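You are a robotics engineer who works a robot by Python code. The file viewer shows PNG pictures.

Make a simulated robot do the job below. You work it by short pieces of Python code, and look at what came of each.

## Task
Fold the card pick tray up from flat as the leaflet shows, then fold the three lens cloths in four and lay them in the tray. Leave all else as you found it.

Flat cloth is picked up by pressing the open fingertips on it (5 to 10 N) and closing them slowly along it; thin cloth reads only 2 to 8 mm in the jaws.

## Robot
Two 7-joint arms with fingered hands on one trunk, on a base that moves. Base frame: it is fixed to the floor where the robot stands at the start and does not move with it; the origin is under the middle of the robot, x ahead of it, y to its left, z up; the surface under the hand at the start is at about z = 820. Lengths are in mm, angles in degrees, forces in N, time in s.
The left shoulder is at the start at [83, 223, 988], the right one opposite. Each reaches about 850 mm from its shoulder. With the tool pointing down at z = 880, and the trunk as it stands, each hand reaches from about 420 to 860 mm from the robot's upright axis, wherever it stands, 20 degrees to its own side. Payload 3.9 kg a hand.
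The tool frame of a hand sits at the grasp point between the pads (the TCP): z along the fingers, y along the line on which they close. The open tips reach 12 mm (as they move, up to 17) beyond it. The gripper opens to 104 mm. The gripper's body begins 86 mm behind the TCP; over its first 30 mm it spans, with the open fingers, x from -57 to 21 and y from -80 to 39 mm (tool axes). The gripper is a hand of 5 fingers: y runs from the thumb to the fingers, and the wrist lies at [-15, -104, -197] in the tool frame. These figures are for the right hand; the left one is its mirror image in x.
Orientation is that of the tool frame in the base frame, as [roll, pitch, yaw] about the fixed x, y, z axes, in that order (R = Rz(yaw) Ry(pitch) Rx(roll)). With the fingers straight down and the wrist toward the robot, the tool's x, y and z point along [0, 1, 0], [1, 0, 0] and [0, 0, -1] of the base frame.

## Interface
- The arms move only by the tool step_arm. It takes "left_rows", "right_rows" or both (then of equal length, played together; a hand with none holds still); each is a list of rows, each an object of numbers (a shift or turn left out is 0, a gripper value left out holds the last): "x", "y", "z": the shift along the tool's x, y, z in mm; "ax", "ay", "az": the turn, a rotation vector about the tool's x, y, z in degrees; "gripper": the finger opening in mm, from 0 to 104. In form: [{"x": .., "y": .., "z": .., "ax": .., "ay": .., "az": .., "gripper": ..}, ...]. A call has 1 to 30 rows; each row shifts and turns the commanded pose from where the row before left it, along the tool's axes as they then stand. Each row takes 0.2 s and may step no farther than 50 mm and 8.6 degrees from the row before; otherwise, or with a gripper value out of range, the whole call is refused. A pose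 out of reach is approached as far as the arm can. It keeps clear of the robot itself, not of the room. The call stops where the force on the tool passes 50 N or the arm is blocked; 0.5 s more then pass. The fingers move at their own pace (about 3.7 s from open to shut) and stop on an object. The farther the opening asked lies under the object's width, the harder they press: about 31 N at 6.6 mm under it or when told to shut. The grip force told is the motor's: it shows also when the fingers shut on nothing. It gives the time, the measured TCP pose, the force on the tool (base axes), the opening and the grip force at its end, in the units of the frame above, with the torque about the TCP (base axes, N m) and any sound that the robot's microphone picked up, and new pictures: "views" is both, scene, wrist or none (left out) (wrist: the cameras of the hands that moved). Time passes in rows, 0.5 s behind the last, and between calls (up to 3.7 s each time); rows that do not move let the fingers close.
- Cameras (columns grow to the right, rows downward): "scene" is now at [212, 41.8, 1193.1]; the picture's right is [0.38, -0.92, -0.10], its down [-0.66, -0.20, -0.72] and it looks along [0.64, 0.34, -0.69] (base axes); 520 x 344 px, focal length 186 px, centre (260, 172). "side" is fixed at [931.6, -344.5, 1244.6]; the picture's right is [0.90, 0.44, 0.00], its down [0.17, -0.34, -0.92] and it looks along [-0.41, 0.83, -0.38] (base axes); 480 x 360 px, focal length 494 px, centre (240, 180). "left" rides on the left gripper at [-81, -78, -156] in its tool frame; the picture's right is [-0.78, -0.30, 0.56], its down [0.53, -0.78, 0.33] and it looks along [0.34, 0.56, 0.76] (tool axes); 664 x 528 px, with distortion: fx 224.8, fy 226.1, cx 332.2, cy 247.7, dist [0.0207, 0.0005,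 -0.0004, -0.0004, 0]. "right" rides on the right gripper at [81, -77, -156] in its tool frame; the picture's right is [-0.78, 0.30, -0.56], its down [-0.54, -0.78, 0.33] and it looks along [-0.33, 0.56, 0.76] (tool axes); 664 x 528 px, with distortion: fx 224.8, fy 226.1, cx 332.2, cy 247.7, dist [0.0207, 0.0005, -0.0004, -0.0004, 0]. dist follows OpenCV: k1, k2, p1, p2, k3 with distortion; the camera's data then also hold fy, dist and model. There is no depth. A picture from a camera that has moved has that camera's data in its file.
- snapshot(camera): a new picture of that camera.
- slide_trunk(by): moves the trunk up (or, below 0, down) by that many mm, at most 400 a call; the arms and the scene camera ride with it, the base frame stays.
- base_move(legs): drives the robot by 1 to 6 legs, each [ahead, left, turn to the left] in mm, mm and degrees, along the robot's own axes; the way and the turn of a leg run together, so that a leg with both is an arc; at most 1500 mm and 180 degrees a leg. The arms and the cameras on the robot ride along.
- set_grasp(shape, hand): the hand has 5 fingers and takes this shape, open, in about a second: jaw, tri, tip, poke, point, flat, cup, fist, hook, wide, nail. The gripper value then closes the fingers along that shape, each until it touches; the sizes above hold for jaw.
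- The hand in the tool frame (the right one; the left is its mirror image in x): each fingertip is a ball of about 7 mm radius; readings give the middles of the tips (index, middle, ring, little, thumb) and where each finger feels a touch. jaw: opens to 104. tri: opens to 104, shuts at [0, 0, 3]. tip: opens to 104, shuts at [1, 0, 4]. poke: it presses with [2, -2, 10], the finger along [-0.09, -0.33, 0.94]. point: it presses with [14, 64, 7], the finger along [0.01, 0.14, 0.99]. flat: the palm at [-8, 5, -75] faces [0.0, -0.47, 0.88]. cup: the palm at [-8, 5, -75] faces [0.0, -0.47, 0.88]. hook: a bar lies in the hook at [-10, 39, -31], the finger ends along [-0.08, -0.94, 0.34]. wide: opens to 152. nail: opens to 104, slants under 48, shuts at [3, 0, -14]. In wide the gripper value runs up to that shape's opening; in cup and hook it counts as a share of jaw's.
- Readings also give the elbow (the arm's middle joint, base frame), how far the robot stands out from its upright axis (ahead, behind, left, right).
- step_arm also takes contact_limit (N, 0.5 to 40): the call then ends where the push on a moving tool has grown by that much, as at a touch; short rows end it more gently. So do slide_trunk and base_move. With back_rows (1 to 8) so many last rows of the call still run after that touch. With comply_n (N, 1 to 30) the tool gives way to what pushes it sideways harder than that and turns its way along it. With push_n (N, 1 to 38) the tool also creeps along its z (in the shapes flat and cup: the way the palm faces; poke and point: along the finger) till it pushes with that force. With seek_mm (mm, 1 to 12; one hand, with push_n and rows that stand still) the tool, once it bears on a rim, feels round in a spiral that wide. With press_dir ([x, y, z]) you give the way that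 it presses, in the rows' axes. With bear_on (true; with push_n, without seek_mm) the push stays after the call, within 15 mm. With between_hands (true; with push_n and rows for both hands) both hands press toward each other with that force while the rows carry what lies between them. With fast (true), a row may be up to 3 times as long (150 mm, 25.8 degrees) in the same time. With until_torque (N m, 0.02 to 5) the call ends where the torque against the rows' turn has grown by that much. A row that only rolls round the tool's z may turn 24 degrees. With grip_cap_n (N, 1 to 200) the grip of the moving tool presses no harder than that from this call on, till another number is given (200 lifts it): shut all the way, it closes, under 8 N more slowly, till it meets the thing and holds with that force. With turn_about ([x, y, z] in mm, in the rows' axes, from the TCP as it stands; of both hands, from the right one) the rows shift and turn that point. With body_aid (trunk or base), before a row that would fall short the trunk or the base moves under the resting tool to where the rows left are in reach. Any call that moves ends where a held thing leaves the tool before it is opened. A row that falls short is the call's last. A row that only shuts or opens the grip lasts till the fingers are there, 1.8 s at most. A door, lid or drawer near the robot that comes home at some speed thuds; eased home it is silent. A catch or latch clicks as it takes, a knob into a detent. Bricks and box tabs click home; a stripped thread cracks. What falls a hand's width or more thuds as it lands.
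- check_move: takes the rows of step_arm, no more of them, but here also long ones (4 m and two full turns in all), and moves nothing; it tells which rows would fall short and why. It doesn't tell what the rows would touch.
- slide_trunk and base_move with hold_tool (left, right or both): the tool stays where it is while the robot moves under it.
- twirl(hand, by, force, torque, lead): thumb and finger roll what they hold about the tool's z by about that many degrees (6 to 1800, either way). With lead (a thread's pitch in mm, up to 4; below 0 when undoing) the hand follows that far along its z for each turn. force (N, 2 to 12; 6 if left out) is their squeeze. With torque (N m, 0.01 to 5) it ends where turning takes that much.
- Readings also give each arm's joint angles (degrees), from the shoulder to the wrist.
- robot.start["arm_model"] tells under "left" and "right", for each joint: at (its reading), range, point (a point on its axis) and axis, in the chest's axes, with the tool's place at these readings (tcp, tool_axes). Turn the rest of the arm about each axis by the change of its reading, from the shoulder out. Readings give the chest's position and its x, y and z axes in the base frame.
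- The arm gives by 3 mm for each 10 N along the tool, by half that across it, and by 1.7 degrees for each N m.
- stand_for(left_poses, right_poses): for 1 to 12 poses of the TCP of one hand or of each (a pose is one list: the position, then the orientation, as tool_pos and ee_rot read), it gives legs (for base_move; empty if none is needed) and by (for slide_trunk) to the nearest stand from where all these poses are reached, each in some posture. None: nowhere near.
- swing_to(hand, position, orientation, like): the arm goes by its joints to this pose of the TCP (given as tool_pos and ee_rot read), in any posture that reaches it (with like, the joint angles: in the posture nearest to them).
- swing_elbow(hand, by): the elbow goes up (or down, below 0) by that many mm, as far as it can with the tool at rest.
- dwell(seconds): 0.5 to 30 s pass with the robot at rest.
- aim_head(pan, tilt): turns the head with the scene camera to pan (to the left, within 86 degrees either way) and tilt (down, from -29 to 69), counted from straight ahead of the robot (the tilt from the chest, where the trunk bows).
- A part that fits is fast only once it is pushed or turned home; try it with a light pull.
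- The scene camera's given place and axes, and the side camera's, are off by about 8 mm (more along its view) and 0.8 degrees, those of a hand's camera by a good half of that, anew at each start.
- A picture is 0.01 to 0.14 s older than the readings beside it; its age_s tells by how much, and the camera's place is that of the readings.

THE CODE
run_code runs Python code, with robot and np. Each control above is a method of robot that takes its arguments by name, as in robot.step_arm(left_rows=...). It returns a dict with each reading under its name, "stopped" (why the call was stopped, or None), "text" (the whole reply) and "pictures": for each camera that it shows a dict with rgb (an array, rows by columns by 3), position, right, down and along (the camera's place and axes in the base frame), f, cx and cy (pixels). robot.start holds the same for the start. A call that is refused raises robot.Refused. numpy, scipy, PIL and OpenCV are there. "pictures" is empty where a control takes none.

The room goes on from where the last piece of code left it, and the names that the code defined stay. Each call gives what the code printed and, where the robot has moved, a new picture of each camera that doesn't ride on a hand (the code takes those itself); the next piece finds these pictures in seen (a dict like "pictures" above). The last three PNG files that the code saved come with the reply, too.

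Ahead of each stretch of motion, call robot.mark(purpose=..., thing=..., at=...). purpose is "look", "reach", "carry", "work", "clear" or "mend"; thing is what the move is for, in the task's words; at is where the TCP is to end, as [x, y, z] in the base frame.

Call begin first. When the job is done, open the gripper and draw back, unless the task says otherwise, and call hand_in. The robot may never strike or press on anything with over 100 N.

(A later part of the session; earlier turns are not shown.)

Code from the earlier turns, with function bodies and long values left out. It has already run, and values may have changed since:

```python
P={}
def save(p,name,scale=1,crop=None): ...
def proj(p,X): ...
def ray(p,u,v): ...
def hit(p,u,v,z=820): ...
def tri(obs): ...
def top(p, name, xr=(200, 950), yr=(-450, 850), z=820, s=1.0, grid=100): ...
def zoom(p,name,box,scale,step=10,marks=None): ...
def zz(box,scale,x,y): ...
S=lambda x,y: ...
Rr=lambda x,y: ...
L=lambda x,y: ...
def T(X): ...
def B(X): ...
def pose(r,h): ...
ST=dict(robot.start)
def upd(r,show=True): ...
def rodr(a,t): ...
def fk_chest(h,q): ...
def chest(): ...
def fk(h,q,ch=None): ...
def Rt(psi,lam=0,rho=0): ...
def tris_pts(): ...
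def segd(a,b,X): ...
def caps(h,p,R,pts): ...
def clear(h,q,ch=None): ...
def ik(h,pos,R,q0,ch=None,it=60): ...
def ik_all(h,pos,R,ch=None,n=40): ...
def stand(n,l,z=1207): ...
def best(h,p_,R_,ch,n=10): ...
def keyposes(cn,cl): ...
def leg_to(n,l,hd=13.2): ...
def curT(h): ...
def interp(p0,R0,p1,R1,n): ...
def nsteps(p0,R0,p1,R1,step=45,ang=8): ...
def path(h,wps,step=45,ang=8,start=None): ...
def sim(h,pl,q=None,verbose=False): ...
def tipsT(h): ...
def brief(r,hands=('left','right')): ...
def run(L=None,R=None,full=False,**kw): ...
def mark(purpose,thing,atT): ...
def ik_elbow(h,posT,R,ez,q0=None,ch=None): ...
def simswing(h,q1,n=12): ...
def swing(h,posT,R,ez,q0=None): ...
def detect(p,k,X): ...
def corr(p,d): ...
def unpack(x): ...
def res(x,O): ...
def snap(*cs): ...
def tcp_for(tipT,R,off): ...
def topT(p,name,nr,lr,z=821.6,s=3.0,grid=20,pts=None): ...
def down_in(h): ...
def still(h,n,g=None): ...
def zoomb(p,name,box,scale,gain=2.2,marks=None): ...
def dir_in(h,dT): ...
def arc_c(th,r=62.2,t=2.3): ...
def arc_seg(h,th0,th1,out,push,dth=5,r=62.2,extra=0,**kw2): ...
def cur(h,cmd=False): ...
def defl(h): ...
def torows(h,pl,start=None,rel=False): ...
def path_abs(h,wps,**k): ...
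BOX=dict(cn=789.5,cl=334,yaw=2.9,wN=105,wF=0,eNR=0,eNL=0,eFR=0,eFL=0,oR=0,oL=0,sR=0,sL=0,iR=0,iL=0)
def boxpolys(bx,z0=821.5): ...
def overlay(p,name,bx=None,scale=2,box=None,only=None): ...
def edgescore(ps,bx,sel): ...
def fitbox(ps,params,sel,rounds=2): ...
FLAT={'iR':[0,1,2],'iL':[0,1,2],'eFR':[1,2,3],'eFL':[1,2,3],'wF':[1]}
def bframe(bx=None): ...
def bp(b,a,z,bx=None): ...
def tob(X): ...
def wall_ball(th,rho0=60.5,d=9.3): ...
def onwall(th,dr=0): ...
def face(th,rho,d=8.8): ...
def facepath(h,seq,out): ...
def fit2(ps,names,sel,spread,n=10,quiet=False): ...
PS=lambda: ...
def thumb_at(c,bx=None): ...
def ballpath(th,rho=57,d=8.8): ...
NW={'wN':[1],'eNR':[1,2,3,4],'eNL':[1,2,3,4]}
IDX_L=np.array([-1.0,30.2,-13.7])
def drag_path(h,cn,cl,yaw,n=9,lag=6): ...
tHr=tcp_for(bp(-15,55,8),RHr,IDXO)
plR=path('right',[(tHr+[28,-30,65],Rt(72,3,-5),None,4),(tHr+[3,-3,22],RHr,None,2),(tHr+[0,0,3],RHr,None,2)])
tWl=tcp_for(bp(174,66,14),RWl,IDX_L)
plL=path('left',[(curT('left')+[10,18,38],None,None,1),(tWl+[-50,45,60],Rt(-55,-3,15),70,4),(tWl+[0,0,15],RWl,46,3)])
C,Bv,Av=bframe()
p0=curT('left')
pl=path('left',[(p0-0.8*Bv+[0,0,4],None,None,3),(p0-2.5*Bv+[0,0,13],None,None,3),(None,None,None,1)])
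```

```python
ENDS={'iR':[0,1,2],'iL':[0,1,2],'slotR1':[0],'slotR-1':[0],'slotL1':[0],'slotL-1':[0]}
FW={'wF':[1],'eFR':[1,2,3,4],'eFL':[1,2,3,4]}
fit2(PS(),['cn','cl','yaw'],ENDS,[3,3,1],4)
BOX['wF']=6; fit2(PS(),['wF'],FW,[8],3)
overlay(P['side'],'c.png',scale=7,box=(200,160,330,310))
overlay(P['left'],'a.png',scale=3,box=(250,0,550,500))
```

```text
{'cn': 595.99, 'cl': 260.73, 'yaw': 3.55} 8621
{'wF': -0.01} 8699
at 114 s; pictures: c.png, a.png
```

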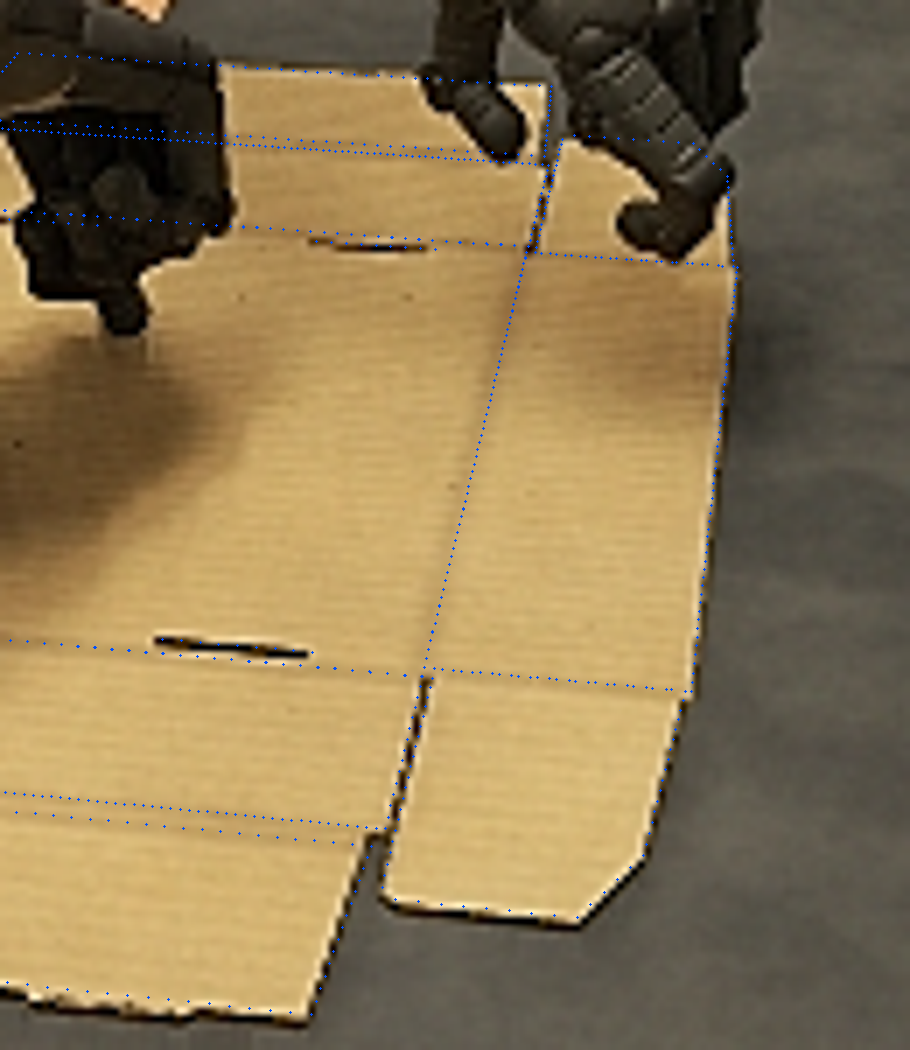

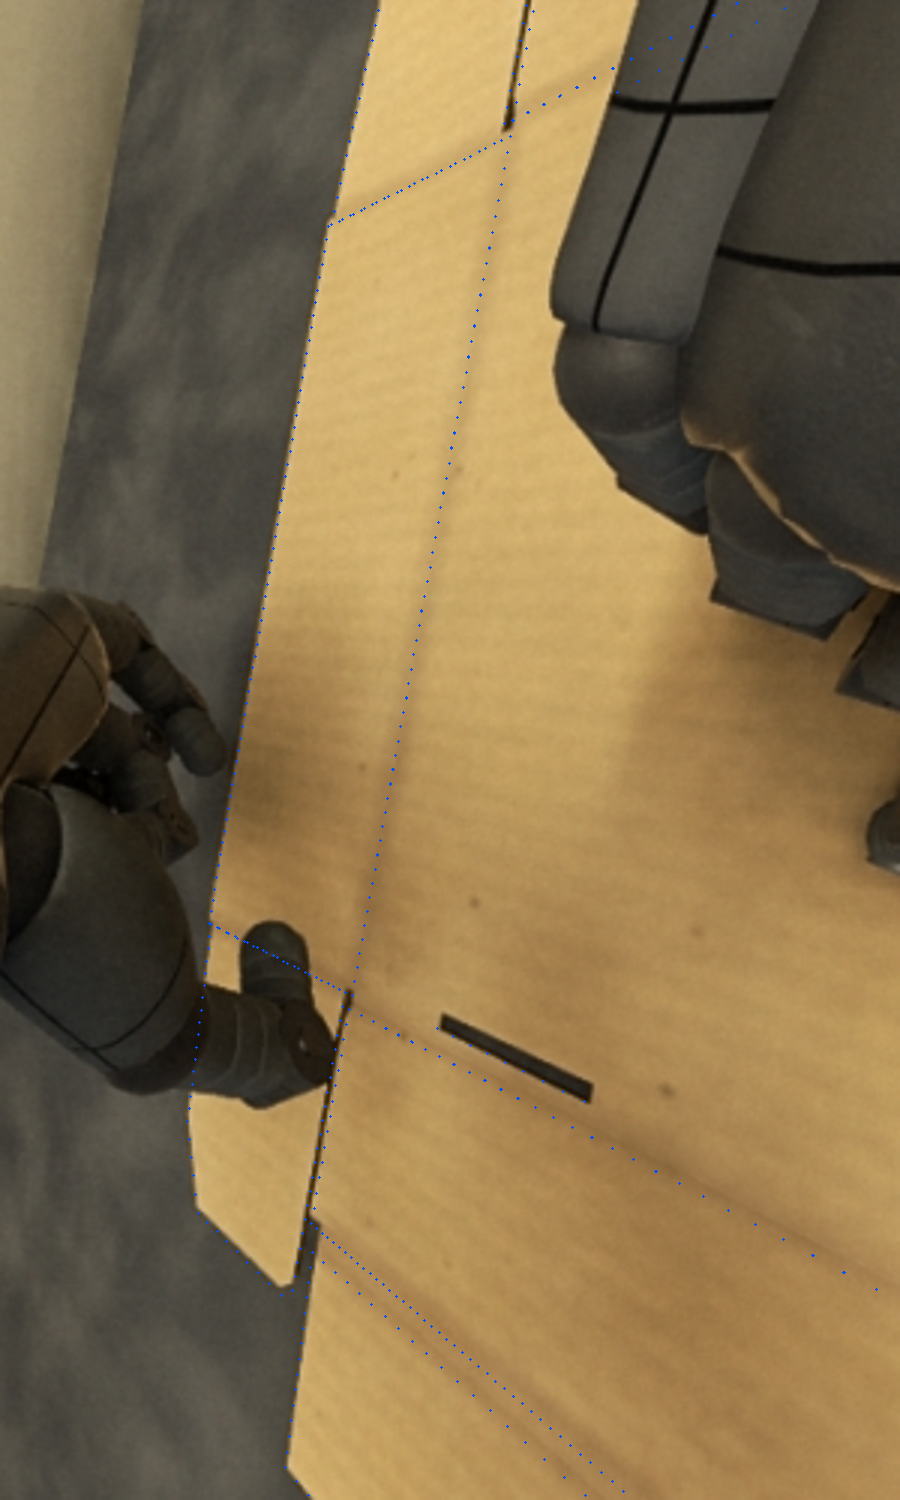

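```python
C,Bv,Av=bframe()
IDXJ=np.array([6,58,2.8])
RHr=Rt(82,-1.5,-4); tHr=tcp_for(bp(-30,62,8),RHr,IDXJ)
RWl=Rt(-38,-12,7); tWl=tcp_for(bp(170,72,11),RWl,IDX_L)
plL=path('left',[(tWl+[0,0,18],RWl,None,3),(tWl,RWl,None,2)]); sim('left',plL)
plR=path('right',[(curT('right')+[0,0,12],None,None,1),(tHr+[0,0,22],RHr,None,2)]); sim('right',plR+path('right',[(tHr,RHr)],start=plR[-1][:2]))
mark('mend','card pick tray, far long wall',tWl)
run(L=plL,R=plR)
upd(robot.set_grasp(shape='jaw',hand='right'),False)
run(R=path('right',[(tHr+[0,0,2],RHr,None,2),(None,None,None,6)]),push_n=30,press_dir=down_in('right'),bear_on=True)
print(ST['right_fingertips'])
snap('left','right','side'); fit2(PS(),['cn','cl','yaw'],FLAT,[3,3,1],4); print(tob(tipsT('left')[0]),[tob(t) for t in tipsT('right')])
```

```text
left n 5 worst (39, 'fore') end (39, 'fore') q [ 69.  15. -74.  46.  66. -56. -11.] elbow [ 413.4  524.9 1091.9] err 0.1 margin 38
right n 4 worst (43, 'cam') end (52, 'fore') q [  87.   19. -116.   86.   98.  -28.  -23.] elbow [ 426.7  -78.1 1174.3] err 0.2 margin 31
t 115.1 stopped: None {}
left TCP [738.4 365.5 825.5] F [-0.1 -0.4  0. ] w 45.5 gf 0.1 idx [761.4 343.9 832.8] thumb [714.5 380.1 846.6] q [69.0, 15.0, -74.0, 46.0, 65.0, -57.0, -10.0] elb [ 414.1  526.3 1091. ] clr (40, 'fore')
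right TCP [560.1 259.7 846.4] F [ 0.4 -0.3  0.1] w 94.1 gf 0.0 idx [567.7 312.6 840.3] thumb [552.7 200.6 846.4] q [88.0, 20.0, -115.0, 88.0, 98.0, -29.0, -22.0] elb [ 426.6  -81.6 1183. ] clr (48, 'cam')
{"left joints allow a turn about the tool's z of": [20.0, -80.0], "right joints allow a turn about the tool's z of": [0.0, -130.0]}
t 118.2 stopped: None {'left_mean force': [0.08, -0.24, -0.21], 'right_mean force': [-1.14, -8.12, 27.03], 'right_touch': [None, [-6.0, 57.4, 12.4], None, None, [0.8, -59.4, 8.3]]}
right TCP [561.4 264.1 832.2] F [ -5.1 -11.6  32.6] w 96.7 gf 0.1 idx [564.2 323.3 831.1] thumb [553.9 205.4 829.8] q [84.0, 21.0, -113.0, 86.0, 97.0, -26.0, -26.0] elb [ 423.8  -85.  1161. ] clr (44, 'fore')
{'left_mean force': [0.08, -0.24, -0.21], 'right_mean force': [-1.14, -8.12, 27.03], 'right_still pressing with': 30, 'right_touch': [None, [-6.0, 57.4, 12.4], None, None, [0.8, -59.4, 8.3]], "right joints allow a turn about the tool's z of": [0.0, -100.0]}
[[5.6, 59.0, 2.5], [-11.1, 56.1, 4.2], [-27.2, 59.5, -0.2], [-42.5, 57.2, -19.4], [-0.5, -59.2, 0.6]]
{'cn': 595.77, 'cl': 259.82, 'yaw': 3.62} 14663
[168.1  71.9  12.7] [array([-27.5,  65.3,   9.6]), array([-11.7,  59.2,   9.2]), array([ 4.4, 59.2, 15. ]), array([17.1, 53.6, 35.4]), array([-45.2, -51.7,   8.3])]
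at 118 s; pictures: scene, side
```

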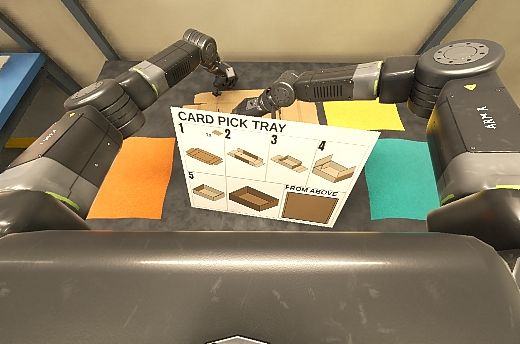

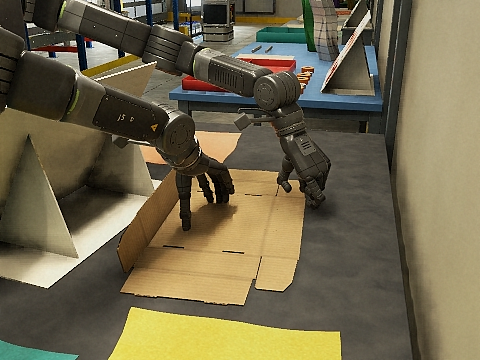

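```python
mark('work','card pick tray, hold the floor down',curT('right'))
run(R=path('right',[(curT('right')+[0.3,-3.5,0],None,None,2),(None,None,None,1)]),push_n=30,press_dir=down_in('right'),bear_on=True)
C,Bv,Av=bframe(); p0=curT('left')
mark('work','card pick tray, far long wall',p0-14*Bv+[0,0,-6])
pl=path('left',[(p0+[0,0,-5.5],None,None,2),(None,None,None,2),(p0+[0,0,-5.5]-14*Bv,None,None,7),(None,None,None,2)])
run(L=pl,push_n=5,press_dir=down_in('left'))
def touchrel(h,i):
    t=ST.get(h+'_touch'); 
    if not t or t[i] is None: return None
    d=T(cur(h)[1]@(np.array(t[i])-np.array(ST[h+'_fingertips'][i]))); return d
snap('left','right','side'); fit2(PS(),['cn','cl','yaw'],FLAT,[3,3,1],4)
print(ST['left_fingertips'][0],tob(tipsT('left')[0]),touchrel('left',0),T(ST['right_wrist_force']))
overlay(P['left'],'a.png',scale=5,box=(260,180,400,340))
```

```text
t 119.5 stopped: None {'right_touch': [[7.0, 58.6, 6.6], [-8.1, 74.3, 9.1], None, None, [4.4, -66.1, 6.8]]}
right TCP [562.5 265.3 829.9] F [-0.5  1.4 27.2] w 95.9 gf 0.0 idx [564.7 324.3 828.2] thumb [553.3 206.2 828.4] q [84.0, 20.0, -114.0, 85.0, 98.0, -27.0, -25.0] elb [ 424.7  -81.1 1163. ] clr (46, 'fore')
{'right_still pressing with': 30, 'right_touch': [[7.0, 58.6, 6.6], [-8.1, 74.3, 9.1], None, None, [4.4, -66.1, 6.8]], "right joints allow a turn about the tool's z of": [0.0, -100.0]}
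t 122.6 stopped: None {'left_mean force': [9.97, 4.17, 5.2], 'left_touch': [[-4.1, 31.7, -6.3], None, None, None, None], 'right_mean force': [-1.79, 4.11, 31.6], 'right_touch': [None, [-7.3, 62.3, 11.9], None, None, [2.5, -65.5, 6.9]]}
left TCP [728.1 365.2 822. ] F [12.5  1.1  4.4] w 47.3 gf 0.0 idx [756.1 342.1 827.9] thumb [703.8 379.7 842.7] q [67.0, 17.0, -74.0, 51.0, 62.0, -56.0, -6.0] elb [ 408.9  538.9 1084. ] clr (46, 'fore')
{'left_mean force': [9.97, 4.17, 5.2], 'left_touch': [[-4.1, 31.7, -6.3], None, None, None, None], 'right_mean force': [-1.79, 4.11, 31.6], 'right_still pressing with': 30, 'right_touch': [None, [-7.3, 62.3, 11.9], None, None, [2.5, -65.5, 6.9]], "left joints allow a turn about the tool's z of": [30.0, -90.0]}
{'cn': 596.21, 'cl': 260.97, 'yaw': 3.5} 13692
[0.2, 34.3, -13.1] [164.5  71.2   6.4] [-5.2 -0.3 -6.6] [-1.1  4.5 32. ]
at 123 s; pictures: scene, side, a.png
```

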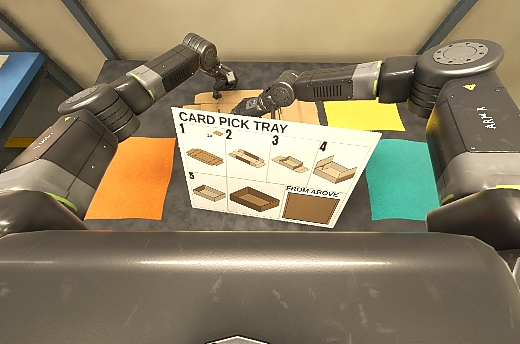

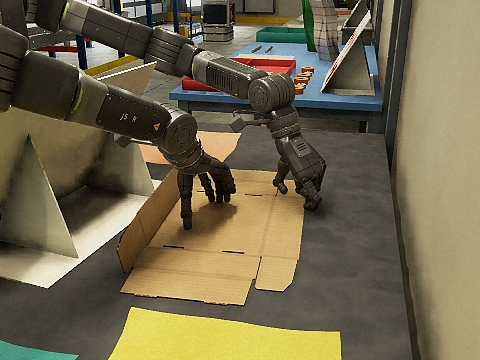

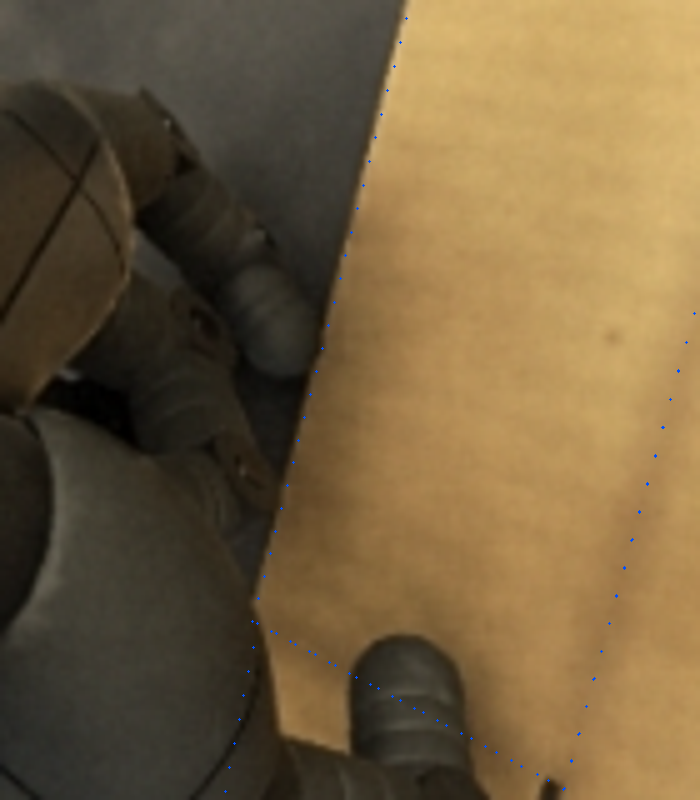

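```python
C,Bv,Av=bframe(); p0=curT('left'); w=[]
for i,th in enumerate([1,4,8,13,18,24,30,36,42]):
    a=np.radians(th); w.append((p0+Bv*(62.2*(np.cos(a)-1))+[0,0,62.2*np.sin(a)+min(3,1.5*(i+1))],))
mark('work','card pick tray, far long wall',w[-1][0])
run(L=path('left',w),push_n=11,press_dir=dir_in('left',-Bv*np.cos(np.radians(16))+[0,0,-np.sin(np.radians(16))]))
print(ST['left_fingertips'][0],tob(tipsT('left')[0]),touchrel('left',0),T(ST['right_wrist_force']))
snap('left','right','side')
fit2(PS(),['cn','cl','yaw'],ENDS,[3,3,1],4); BOX['wF']=22; fit2(PS(),['wF'],FW,[25],4)
overlay(P['side'],'c.png',scale=7,box=(200,160,330,310))
overlay(P['left'],'a.png',scale=1.6)
```

```text
t 125.1 stopped: None {'right_touch': [None, [-6.6, 58.5, 12.4], None, None, [1.8, -64.6, 8.4]]}
left TCP [698.7 363.3 861.4] F [ 0.  -0.3  0. ] w 45.5 gf 0.0 idx [722.6 341.1 867.9] thumb [674.8 378.  882.4] q [69.0, 23.0, -73.0, 65.0, 61.0, -64.0, 1.0] elb [ 402.1  571.3 1094. ] clr (55, 'fore')
{'right_still pressing with': 30, 'right_touch': [None, [-6.6, 58.5, 12.4], None, None, [1.8, -64.6, 8.4]], "left joints allow a turn about the tool's z of": [40.0, -110.0]}
[-1.3, 30.4, -13.5] [131.   72.3  46.4] [-1.4 -1.3 -7.6] [-2.5  2.8 30.3]
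{'cn': 592.66, 'cl': 260.15, 'yaw': 4.6} 9203
{'wF': 0.59} 8209
at 125 s; pictures: scene, side, c.png, a.png
```

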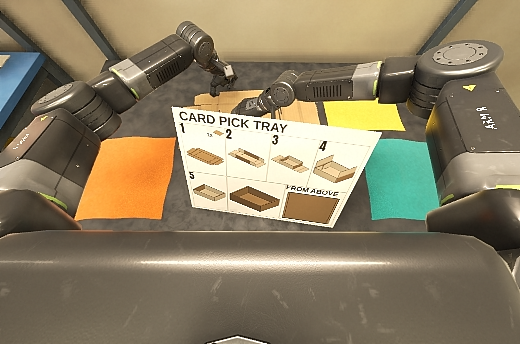

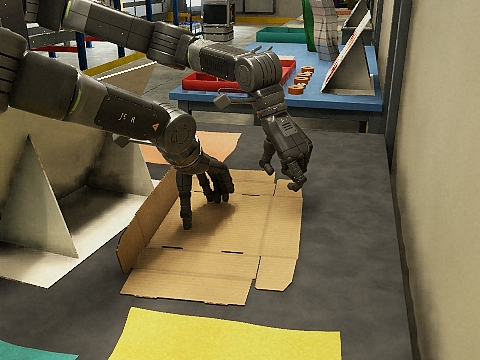

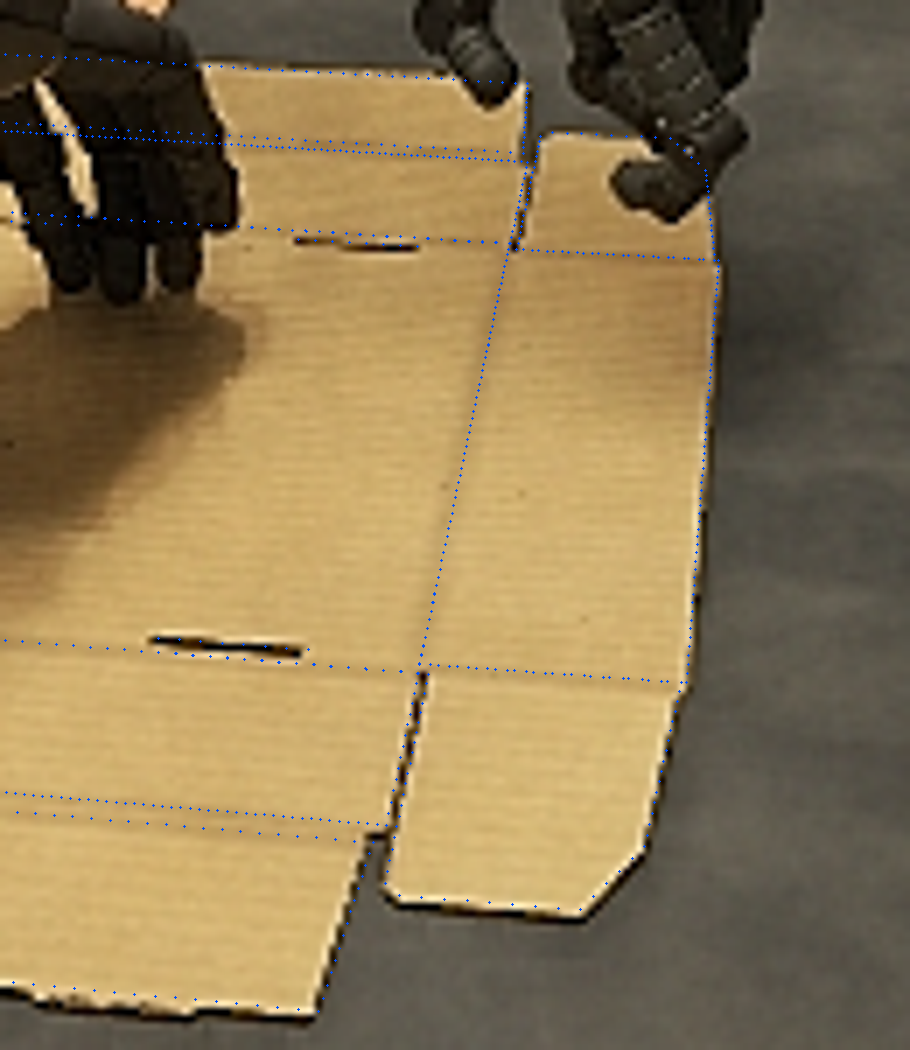

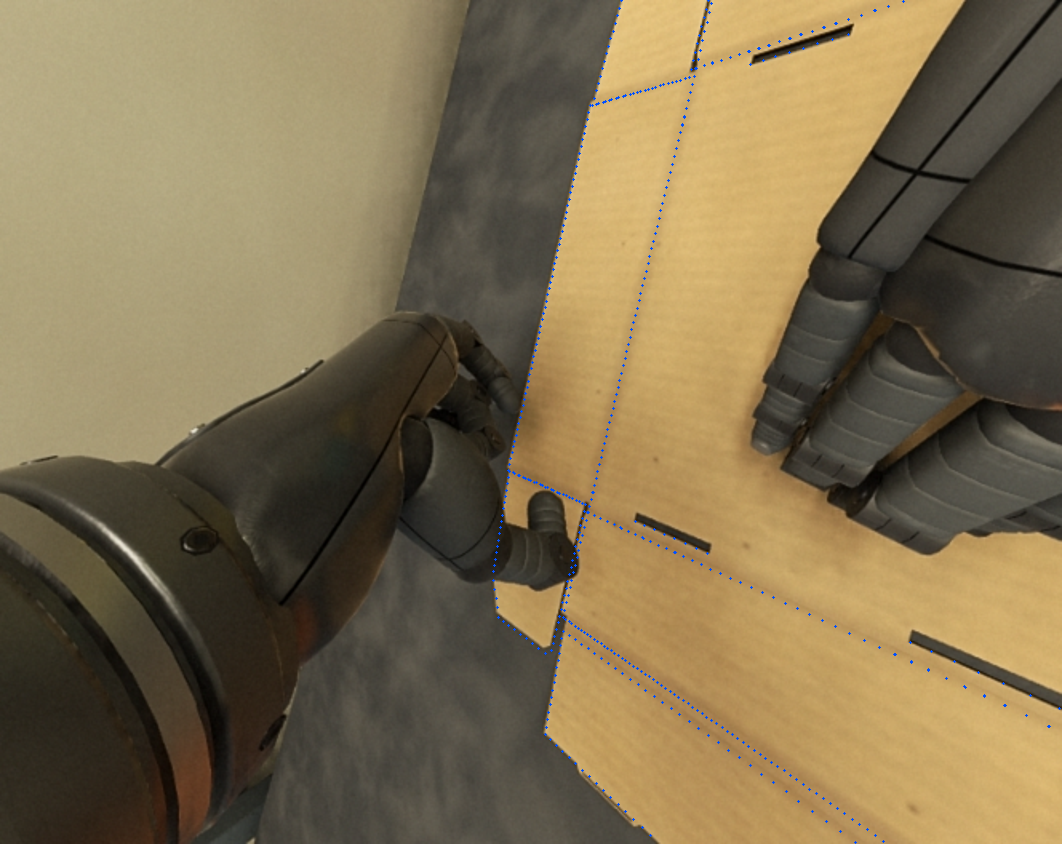

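```python
pl=drag_path('right',606,254,1.0,n=3,lag=3); sim('right',pl)
mark('mend','card pick tray',T(pl[-1][0]))
run(R=pl,push_n=16,press_dir=down_in('right'))
snap('left','right','side'); BOX.update(cn=604,cl=255,yaw=2,wF=0); fit2(PS(),['cn','cl','yaw'],FLAT,[8,6,3],8); fit2(PS(),['wN'],NW,[8],2)
def inner(th,rho):  # ball on the inner face of a long wall: (outward, up)
    a=np.radians(th); return rho*np.array([np.cos(a),np.sin(a)])+7.5*np.array([-np.sin(a),np.cos(a)])
RS=Rt(92+BOX['yaw'],0,7)
def seesaw(th,rho,dz=0): c=inner(th,rho); return tcp_for(bp(-96.3-c[0],-102,c[1]+dz),RS,IDXJ)
plR=path('right',[(curT('right')+[0,-5,25],None,None,1),(seesaw(88,56,22),RS,None,4),(seesaw(82,55),RS,None,2)])
plR2=path('right',[(seesaw(th,r),RS) for th,r in((75,54),(68,52),(61,50),(54,48),(48,46))],start=plR[-1][:2])
sim('right',plR+plR2)
RWl=Rt(-35,-8,5); tWl=tcp_for(bp(176,62,9),RWl,IDX_L)
plL=path('left',[(tWl+[0,0,30],RWl,None,3),(tWl,RWl,None,2)]); sim('left',plL)
```

```text
right n 5 worst (43, 'fore') end (46, 'fore') q [  84.   21. -113.   83.   97.  -26.  -24.] elbow [ 422.2  -83.7 1161.5] err 0.1 margin 34
t 126.8 stopped: None {'right_touch': [None, [-7.2, 58.1, 10.3], None, None, [1.6, -58.9, 9.3]]}
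right TCP [575.6 260.8 832.4] F [-4.7  2.2 16.1] w 94.9 gf 0.1 idx [581.1 318.5 829.7] thumb [563.2 202.8 829.2] q [84.0, 21.0, -113.0, 84.0, 98.0, -27.0, -24.0] elb [ 424.  -84. 1162.] clr (47, 'upper')
{'right_touch': [None, [-7.2, 58.1, 10.3], None, None, [1.6, -58.9, 9.3]], "right joints allow a turn about the tool's z of": [0.0, -90.0]}
{'cn': 607.14, 'cl': 252.0, 'yaw': 2.92} 15371
{'wN': 75.62} 4198
right n 12 worst (48, 'cam') end (48, 'cam') q [  81.   47. -103.   93.  120.  -54.  -63.] elbow [ 345.6 -213.7 1162.6] err 0.1 margin 44
left n 5 worst (20, 'fore') end (20, 'fore') q [ 68.  10. -71.  39.  65. -52. -11.] elbow [ 415.7  499.6 1086.6] err 0.1 margin 33
at 127 s; pictures: scene, side
```

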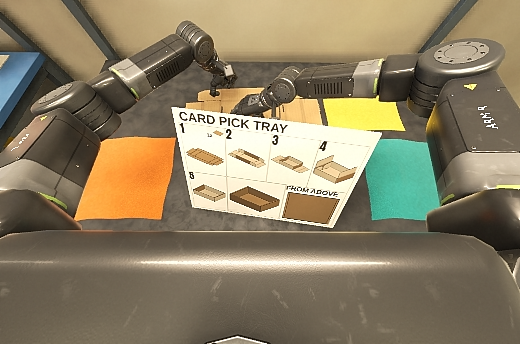

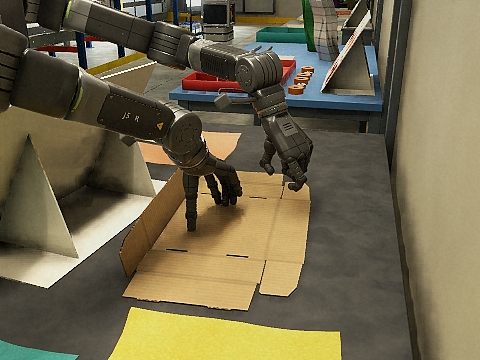

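```python
mark('reach','card pick tray, far long wall',bp(150,90,5))
upd(robot.set_grasp(shape='hook',hand='left'),False); print(ST['left_fingertips'],ST['left_width'])
snap('left','side')
tp=[B(t) for t in tipsT('left')]
c=proj(P['side'],B(curT('left')))[0].astype(int); zoomb(P['side'],'c.png',(c[0]-60,c[1]-70,c[0]+50,c[1]+30),9,1.5,marks=proj(P['side'],tp))
zoomb(P['left'],'a.png',(200,120,480,400),3,1.3,marks=proj(P['left'],tp))
HK=np.array(ST['left_fingertips'][0])
for psi,lam,a_ in [(-15,0,90),(-25,0,90),(-25,-5,90),(-35,0,90)]:
    R_=Rt(psi,lam,0); t=tcp_for(bp(172,a_,10),R_,HK); print(psi,lam,a_,t,[tob(T(B(t)+R_@np.array(f))).tolist() for f in ST['left_fingertips']]); sim('left',path('left',[(t+[0,0,30],R_),(t,R_)]))
```

```text
[[-7.8, 33.3, -15.4], [9.9, 38.2, -8.5], [27.9, 32.2, -14.1], [47.0, 23.8, -28.3], [-50.0, 48.5, -42.7]] 40.0
-15 0 90 [744.2 366.8 816.1] [[172.0, 90.0, 10.0], [182.2, 105.4, 3.1], [181.9, 124.3, 8.7], [179.9, 145.0, 22.9], [173.5, 45.2, 37.3]]
left n 5 worst (57, 'fore') end (58, 'fore') q [ 62.  21. -70.  58.  47. -48.  26.] elbow [ 388.8  560.1 1062.1] err 0.0 margin 44
-25 0 90 [747.4 371.8 816.1] [[172.0, 90.1, 10.0], [184.6, 103.3, 3.1], [187.7, 122.1, 8.7], [189.2, 142.8, 22.9], [165.6, 45.6, 37.3]]
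left n 4 worst (60, 'fore') end (65, 'fore') q [ 62.  21. -68.  54.  59. -45.   6.] elbow [ 389.8  560.5 1064.3] err 0.0 margin 44
-25 -5 90 [746.3 372.3 819.1] [[172.0, 90.0, 10.0], [184.0, 103.7, 2.7], [187.6, 122.1, 8.8], [190.3, 142.3, 23.7], [167.6, 44.5, 35.9]]
left n 4 worst (56, 'fore') end (56, 'fore') q [ 65.  18. -69.  49.  62. -51.   3.] elbow [ 400.1  544.4 1074.3] err 0.0 margin 41
-35 0 90 [751.5 376.1 816.1] [[172.0, 90.0, 10.0], [186.7, 100.9, 3.1], [193.1, 118.8, 8.7], [198.2, 139.0, 22.9], [158.1, 47.3, 37.3]]
left n 3 worst (66, 'fore') end (66, 'fore') q [ 63.  20. -66.  47.  71. -46. -15.] elbow [ 394.1  552.3 1067.1] err 0.1 margin 43
at 128 s; pictures: scene, side, c.png, a.png
```

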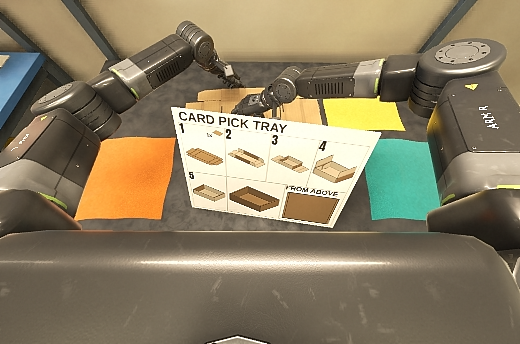

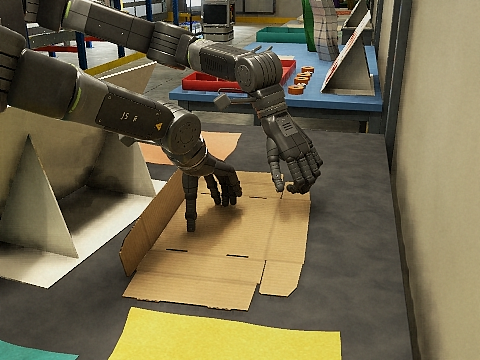

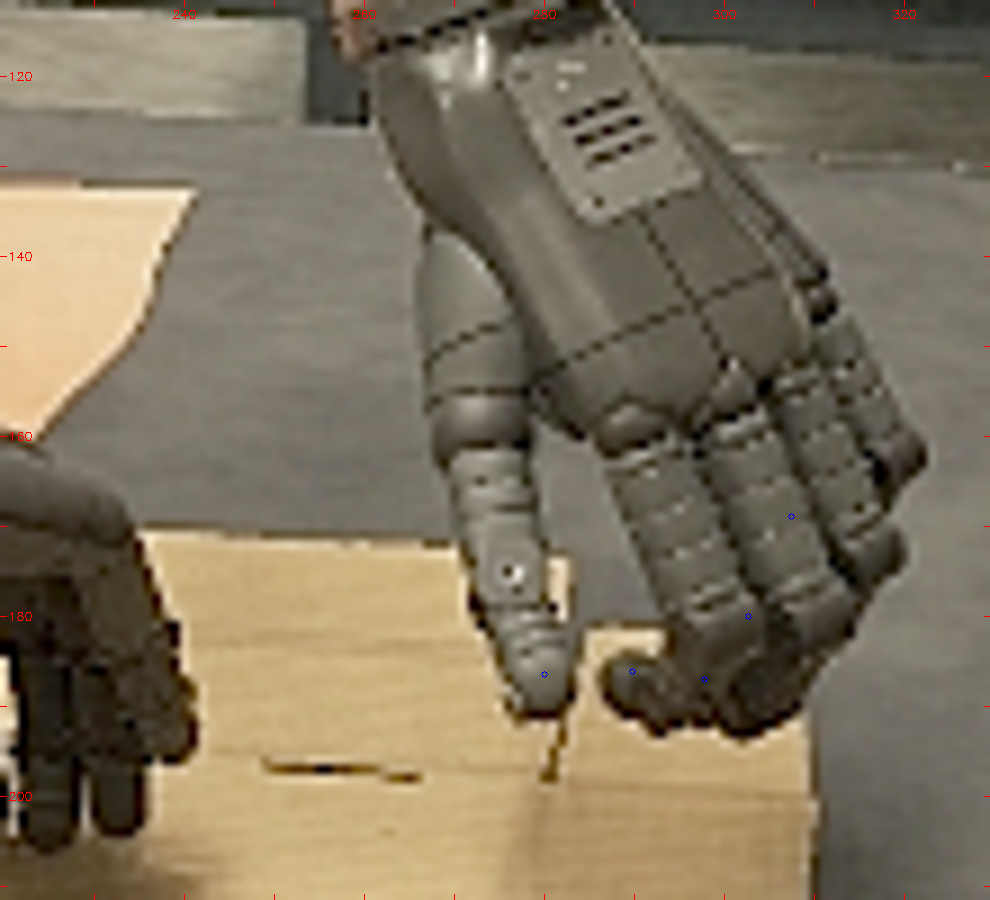

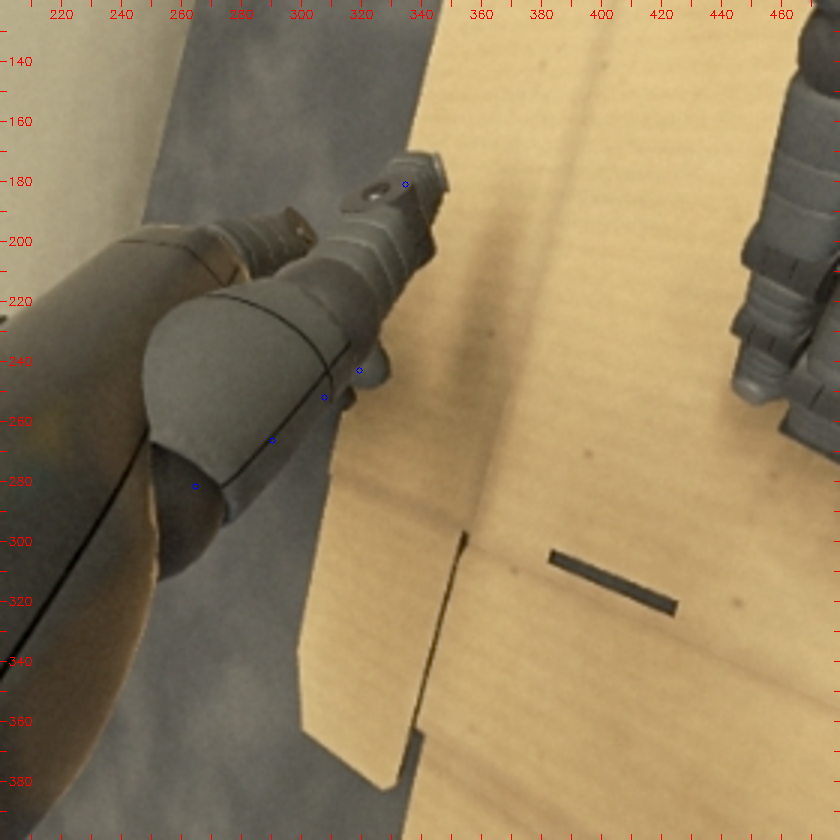

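```python
HKT=np.array(ST['left_fingertips'])
RHk=Rt(-8+BOX['yaw'],-2,-6); tHk=tcp_for(bp(174,80,17),RHk,HK)
print(tHk,[tob(T(B(tHk)+RHk@f)).tolist() for f in HKT])
plL=path('left',[(tHk+[0,0,28],RHk,None,5),(tHk,RHk,None,2)]); sim('left',plL)
mark('reach','card pick tray, near long wall',seesaw(82,55))
run(L=plL,R=plR)
mark('work','card pick tray, tip it by the near wall',seesaw(48,46))
plR2=path('right',[(seesaw(th,r),RS) for th,r in((77,54.5),(71,53),(65,51.5),(59,50),(53,48),(48,46))])
run(R=plR2)
snap('left','right','side')
overlay(P['side'],'c.png',scale=4.5,box=(90,140,340,330)); overlay(P['left'],'a.png',scale=1.6); overlay(P['right'],'b.png',scale=1.6)
```

```text
[743.7 349.9 823.5] [[174.1, 80.0, 17.0], [180.9, 96.1, 8.1], [177.7, 115.2, 12.0], [172.6, 136.6, 24.4], [184.7, 39.0, 48.0]]
left n 7 worst (49, 'fore') end (49, 'fore') q [ 62.  19. -69.  58.  46. -52.  38.] elbow [ 392.5  550.  1062.5] err 0.0 margin 42
t 131.2 stopped: None {}
left TCP [744.7 350.4 822.2] F [0.3 0.3 0.2] w 39.8 gf 0.0 idx [778.  341.2 838. ] thumb [789.6 301.4 866.2] q [62.0, 20.0, -67.0, 59.0, 45.0, -52.0, 38.0] elb [ 391.9  554.2 1057. ] clr (51, 'fore')
right TCP [527.1  86.9 876.8] F [ 0.3 -0.2  0.5] w 101.7 gf 0.0 idx [516.5 143.8 872.1] thumb [531.6  27.9 876.8] q [84.0, 44.0, -103.0, 89.0, 121.0, -58.0, -61.0] elb [ 361.2 -198.7 1170. ] clr (67, 'cam')
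{"left joints allow a turn about the tool's z of": [50.0, -60.0], "right joints allow a turn about the tool's z of": [40.0, -130.0]}
t 132.8 stopped: None {}
right TCP [502.9  86.9 862.8] F [ 0.4 -0.2  0.5] w 101.4 gf 0.0 idx [490.5 144.7 860.2] thumb [507.9  28.  860.4] q [82.0, 47.0, -104.0, 94.0, 120.0, -53.0, -63.0] elb [ 346.6 -212.8 1164. ] clr (49, 'cam')
{"right joints allow a turn about the tool's z of": [30.0, -140.0]}
at 133 s; pictures: scene, side, c.png, a.png, b.png
```

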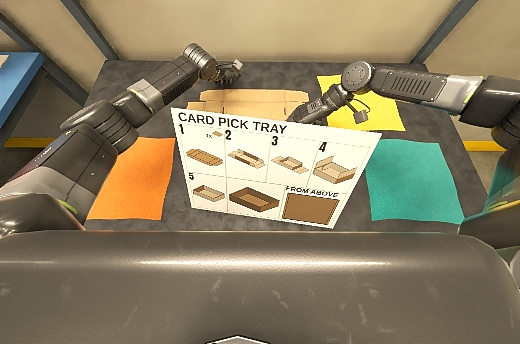

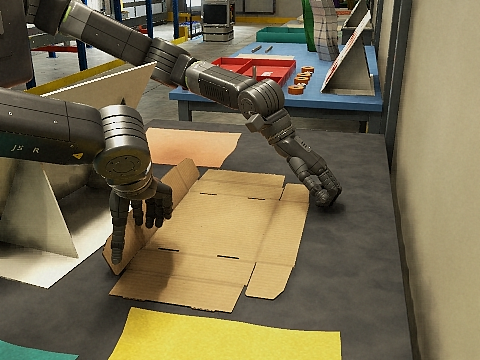

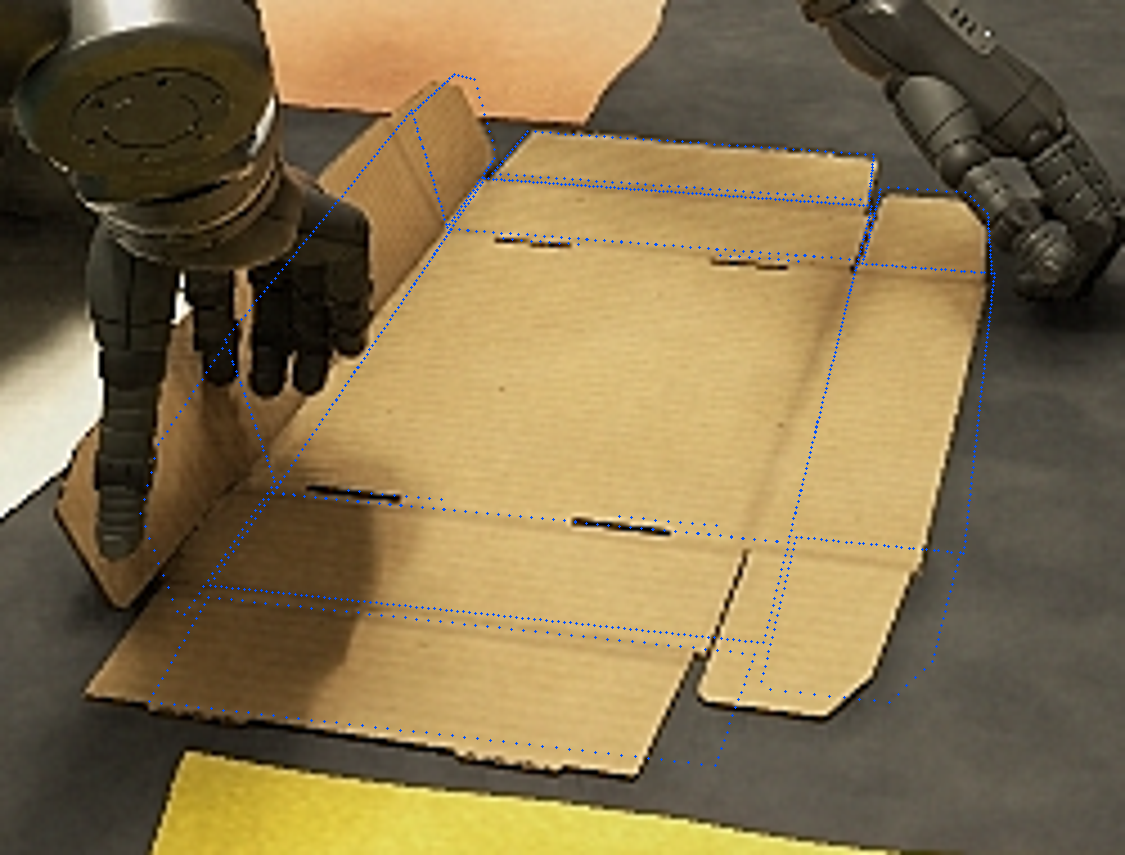

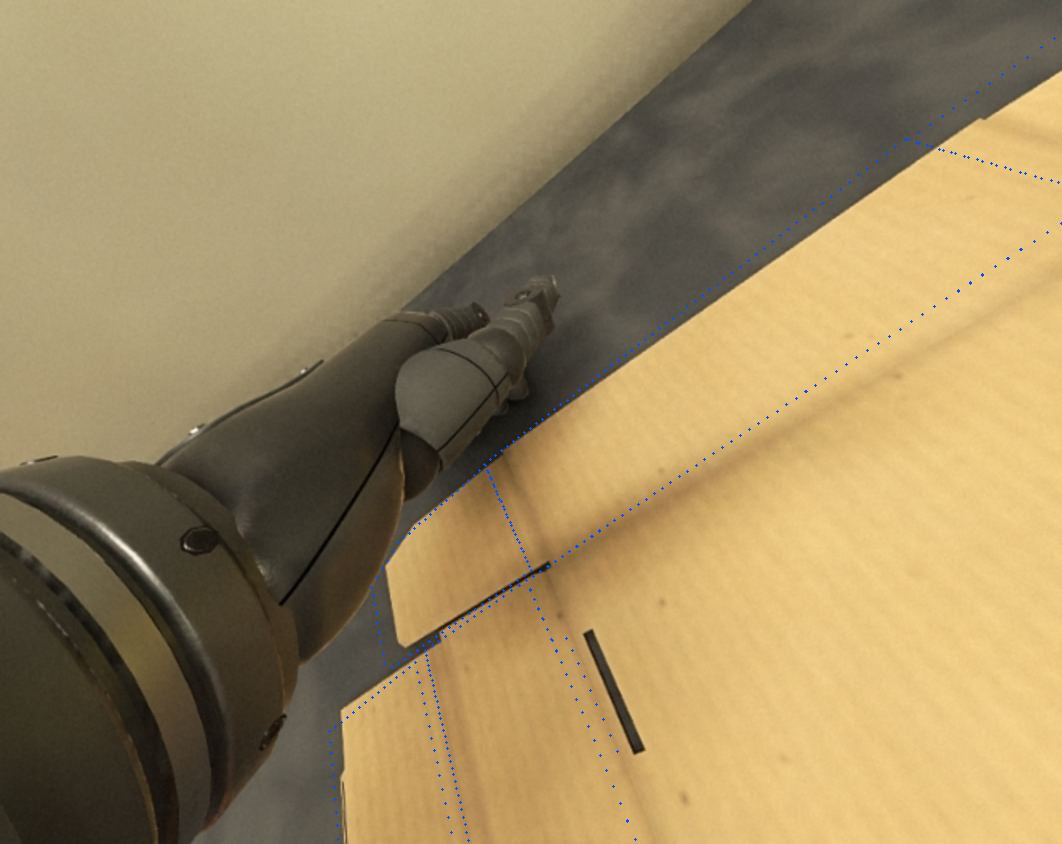

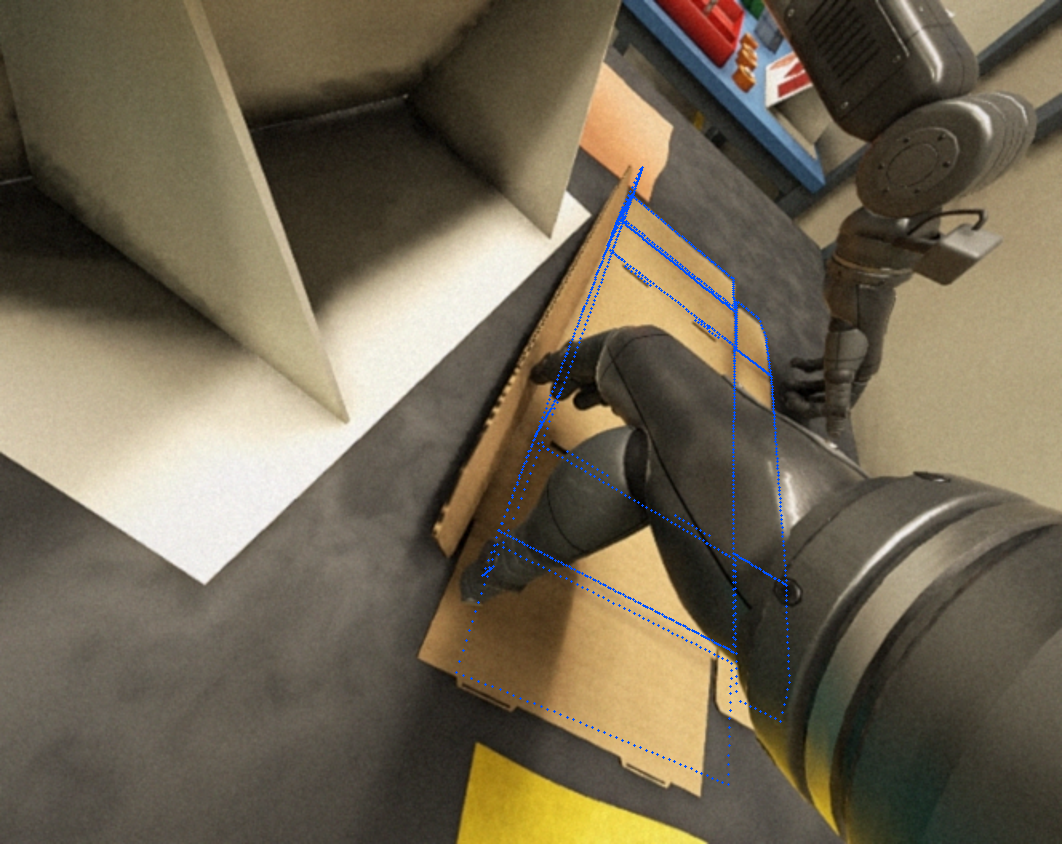

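```python
p0=curT('right'); mark('mend','card pick tray, near long wall',p0+[-5,0,33])
run(R=path('right',[(p0+[3,0,14],None,None,1),(p0+[-4,0,34],None,None,2)]))
snap('left','right','side'); BOX.update(cn=600,cl=246,yaw=-0.5); fit2(PS(),['cn','cl','yaw'],FLAT,[6,6,2],8); BOX['wN']=72; fit2(PS(),['wN'],NW,[8],2)
overlay(P['right'],'b.png',scale=3,box=(230,80,520,420),only=['wN','eN','iR'])
print(tob(tipsT('right')[0]))
```

```text
t 133.8 stopped: None {}
right TCP [498.1  86.9 897. ] F [0.1 0.2 0.2] w 101.4 gf 0.0 idx [486.  145.6 895.1] thumb [503.2  27.9 894.7] q [85.0, 49.0, -102.0, 98.0, 120.0, -56.0, -59.0] elb [ 340.6 -220.6 1179. ] clr (35, 'cam')
{"right joints allow a turn about the tool's z of": [190.0, -140.0]}
{'cn': 599.68, 'cl': 245.81, 'yaw': -0.11} 18312
{'wN': 61.12} 5824
[-113.5 -100.4   73.6]
at 134 s; pictures: scene, side, b.png
```

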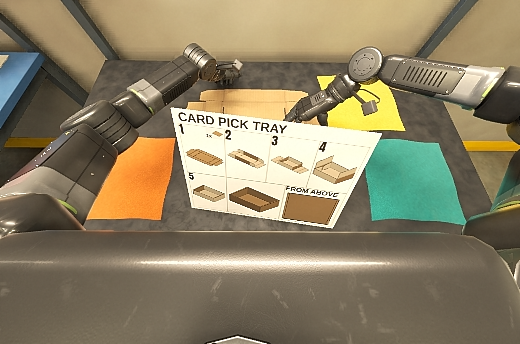

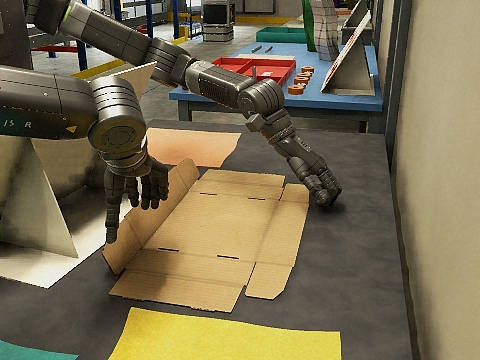

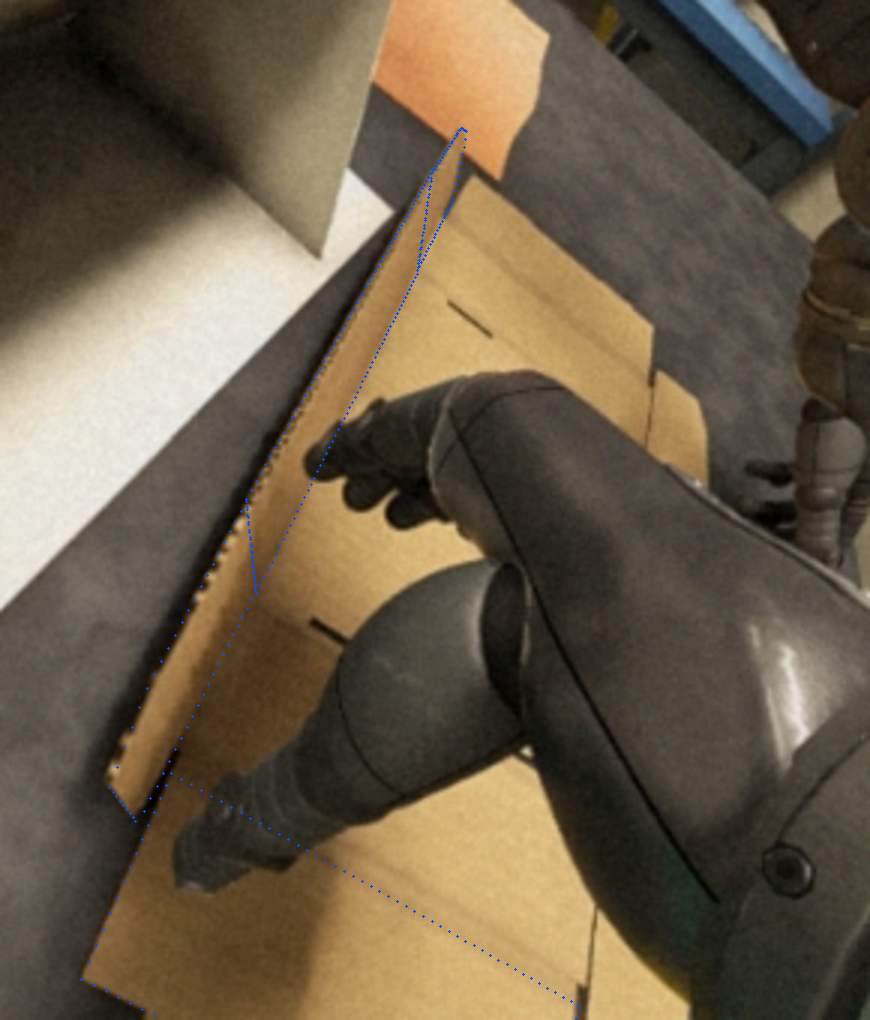

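```python
RS=Rt(95,0,17); IDXJ=np.array(ST['right_fingertips'][0]); print(ST['right_fingertips'])
def seesaw(th,dz=0): a=np.radians(th); return tcp_for(bp(-96.3-62.2*np.cos(a),-106,62.2*np.sin(a)+7+dz),RS,IDXJ)
plR=path('right',[(seesaw(62,10),RS,None,2),(seesaw(62),RS,None,2)]+[(seesaw(th),RS) for th in(57,52,47,42,37,32)]); sim('right',plR)
print([tob(T(B(seesaw(32))+RS@np.array(f))).tolist() for f in ST['right_fingertips']])
```

```text
[[6.7, 59.6, 2.6], [-10.8, 58.0, 3.9], [-26.7, 60.3, 0.8], [-42.5, 57.2, -19.4], [-0.3, -59.2, 2.4]]
right n 10 worst (38, 'cam') end (38, 'cam') q [  81.   48. -104.   95.  124.  -59.  -60.] elbow [ 344.2 -217.8 1158. ] err 0.1 margin 40
[[-149.0, -106.1, 40.0], [-132.6, -106.2, 33.6], [-116.8, -102.4, 31.9], [-95.5, -103.7, 46.6], [-131.8, -223.8, 38.1]]
at 134 s; pictures: none, as the robot has not moved
```

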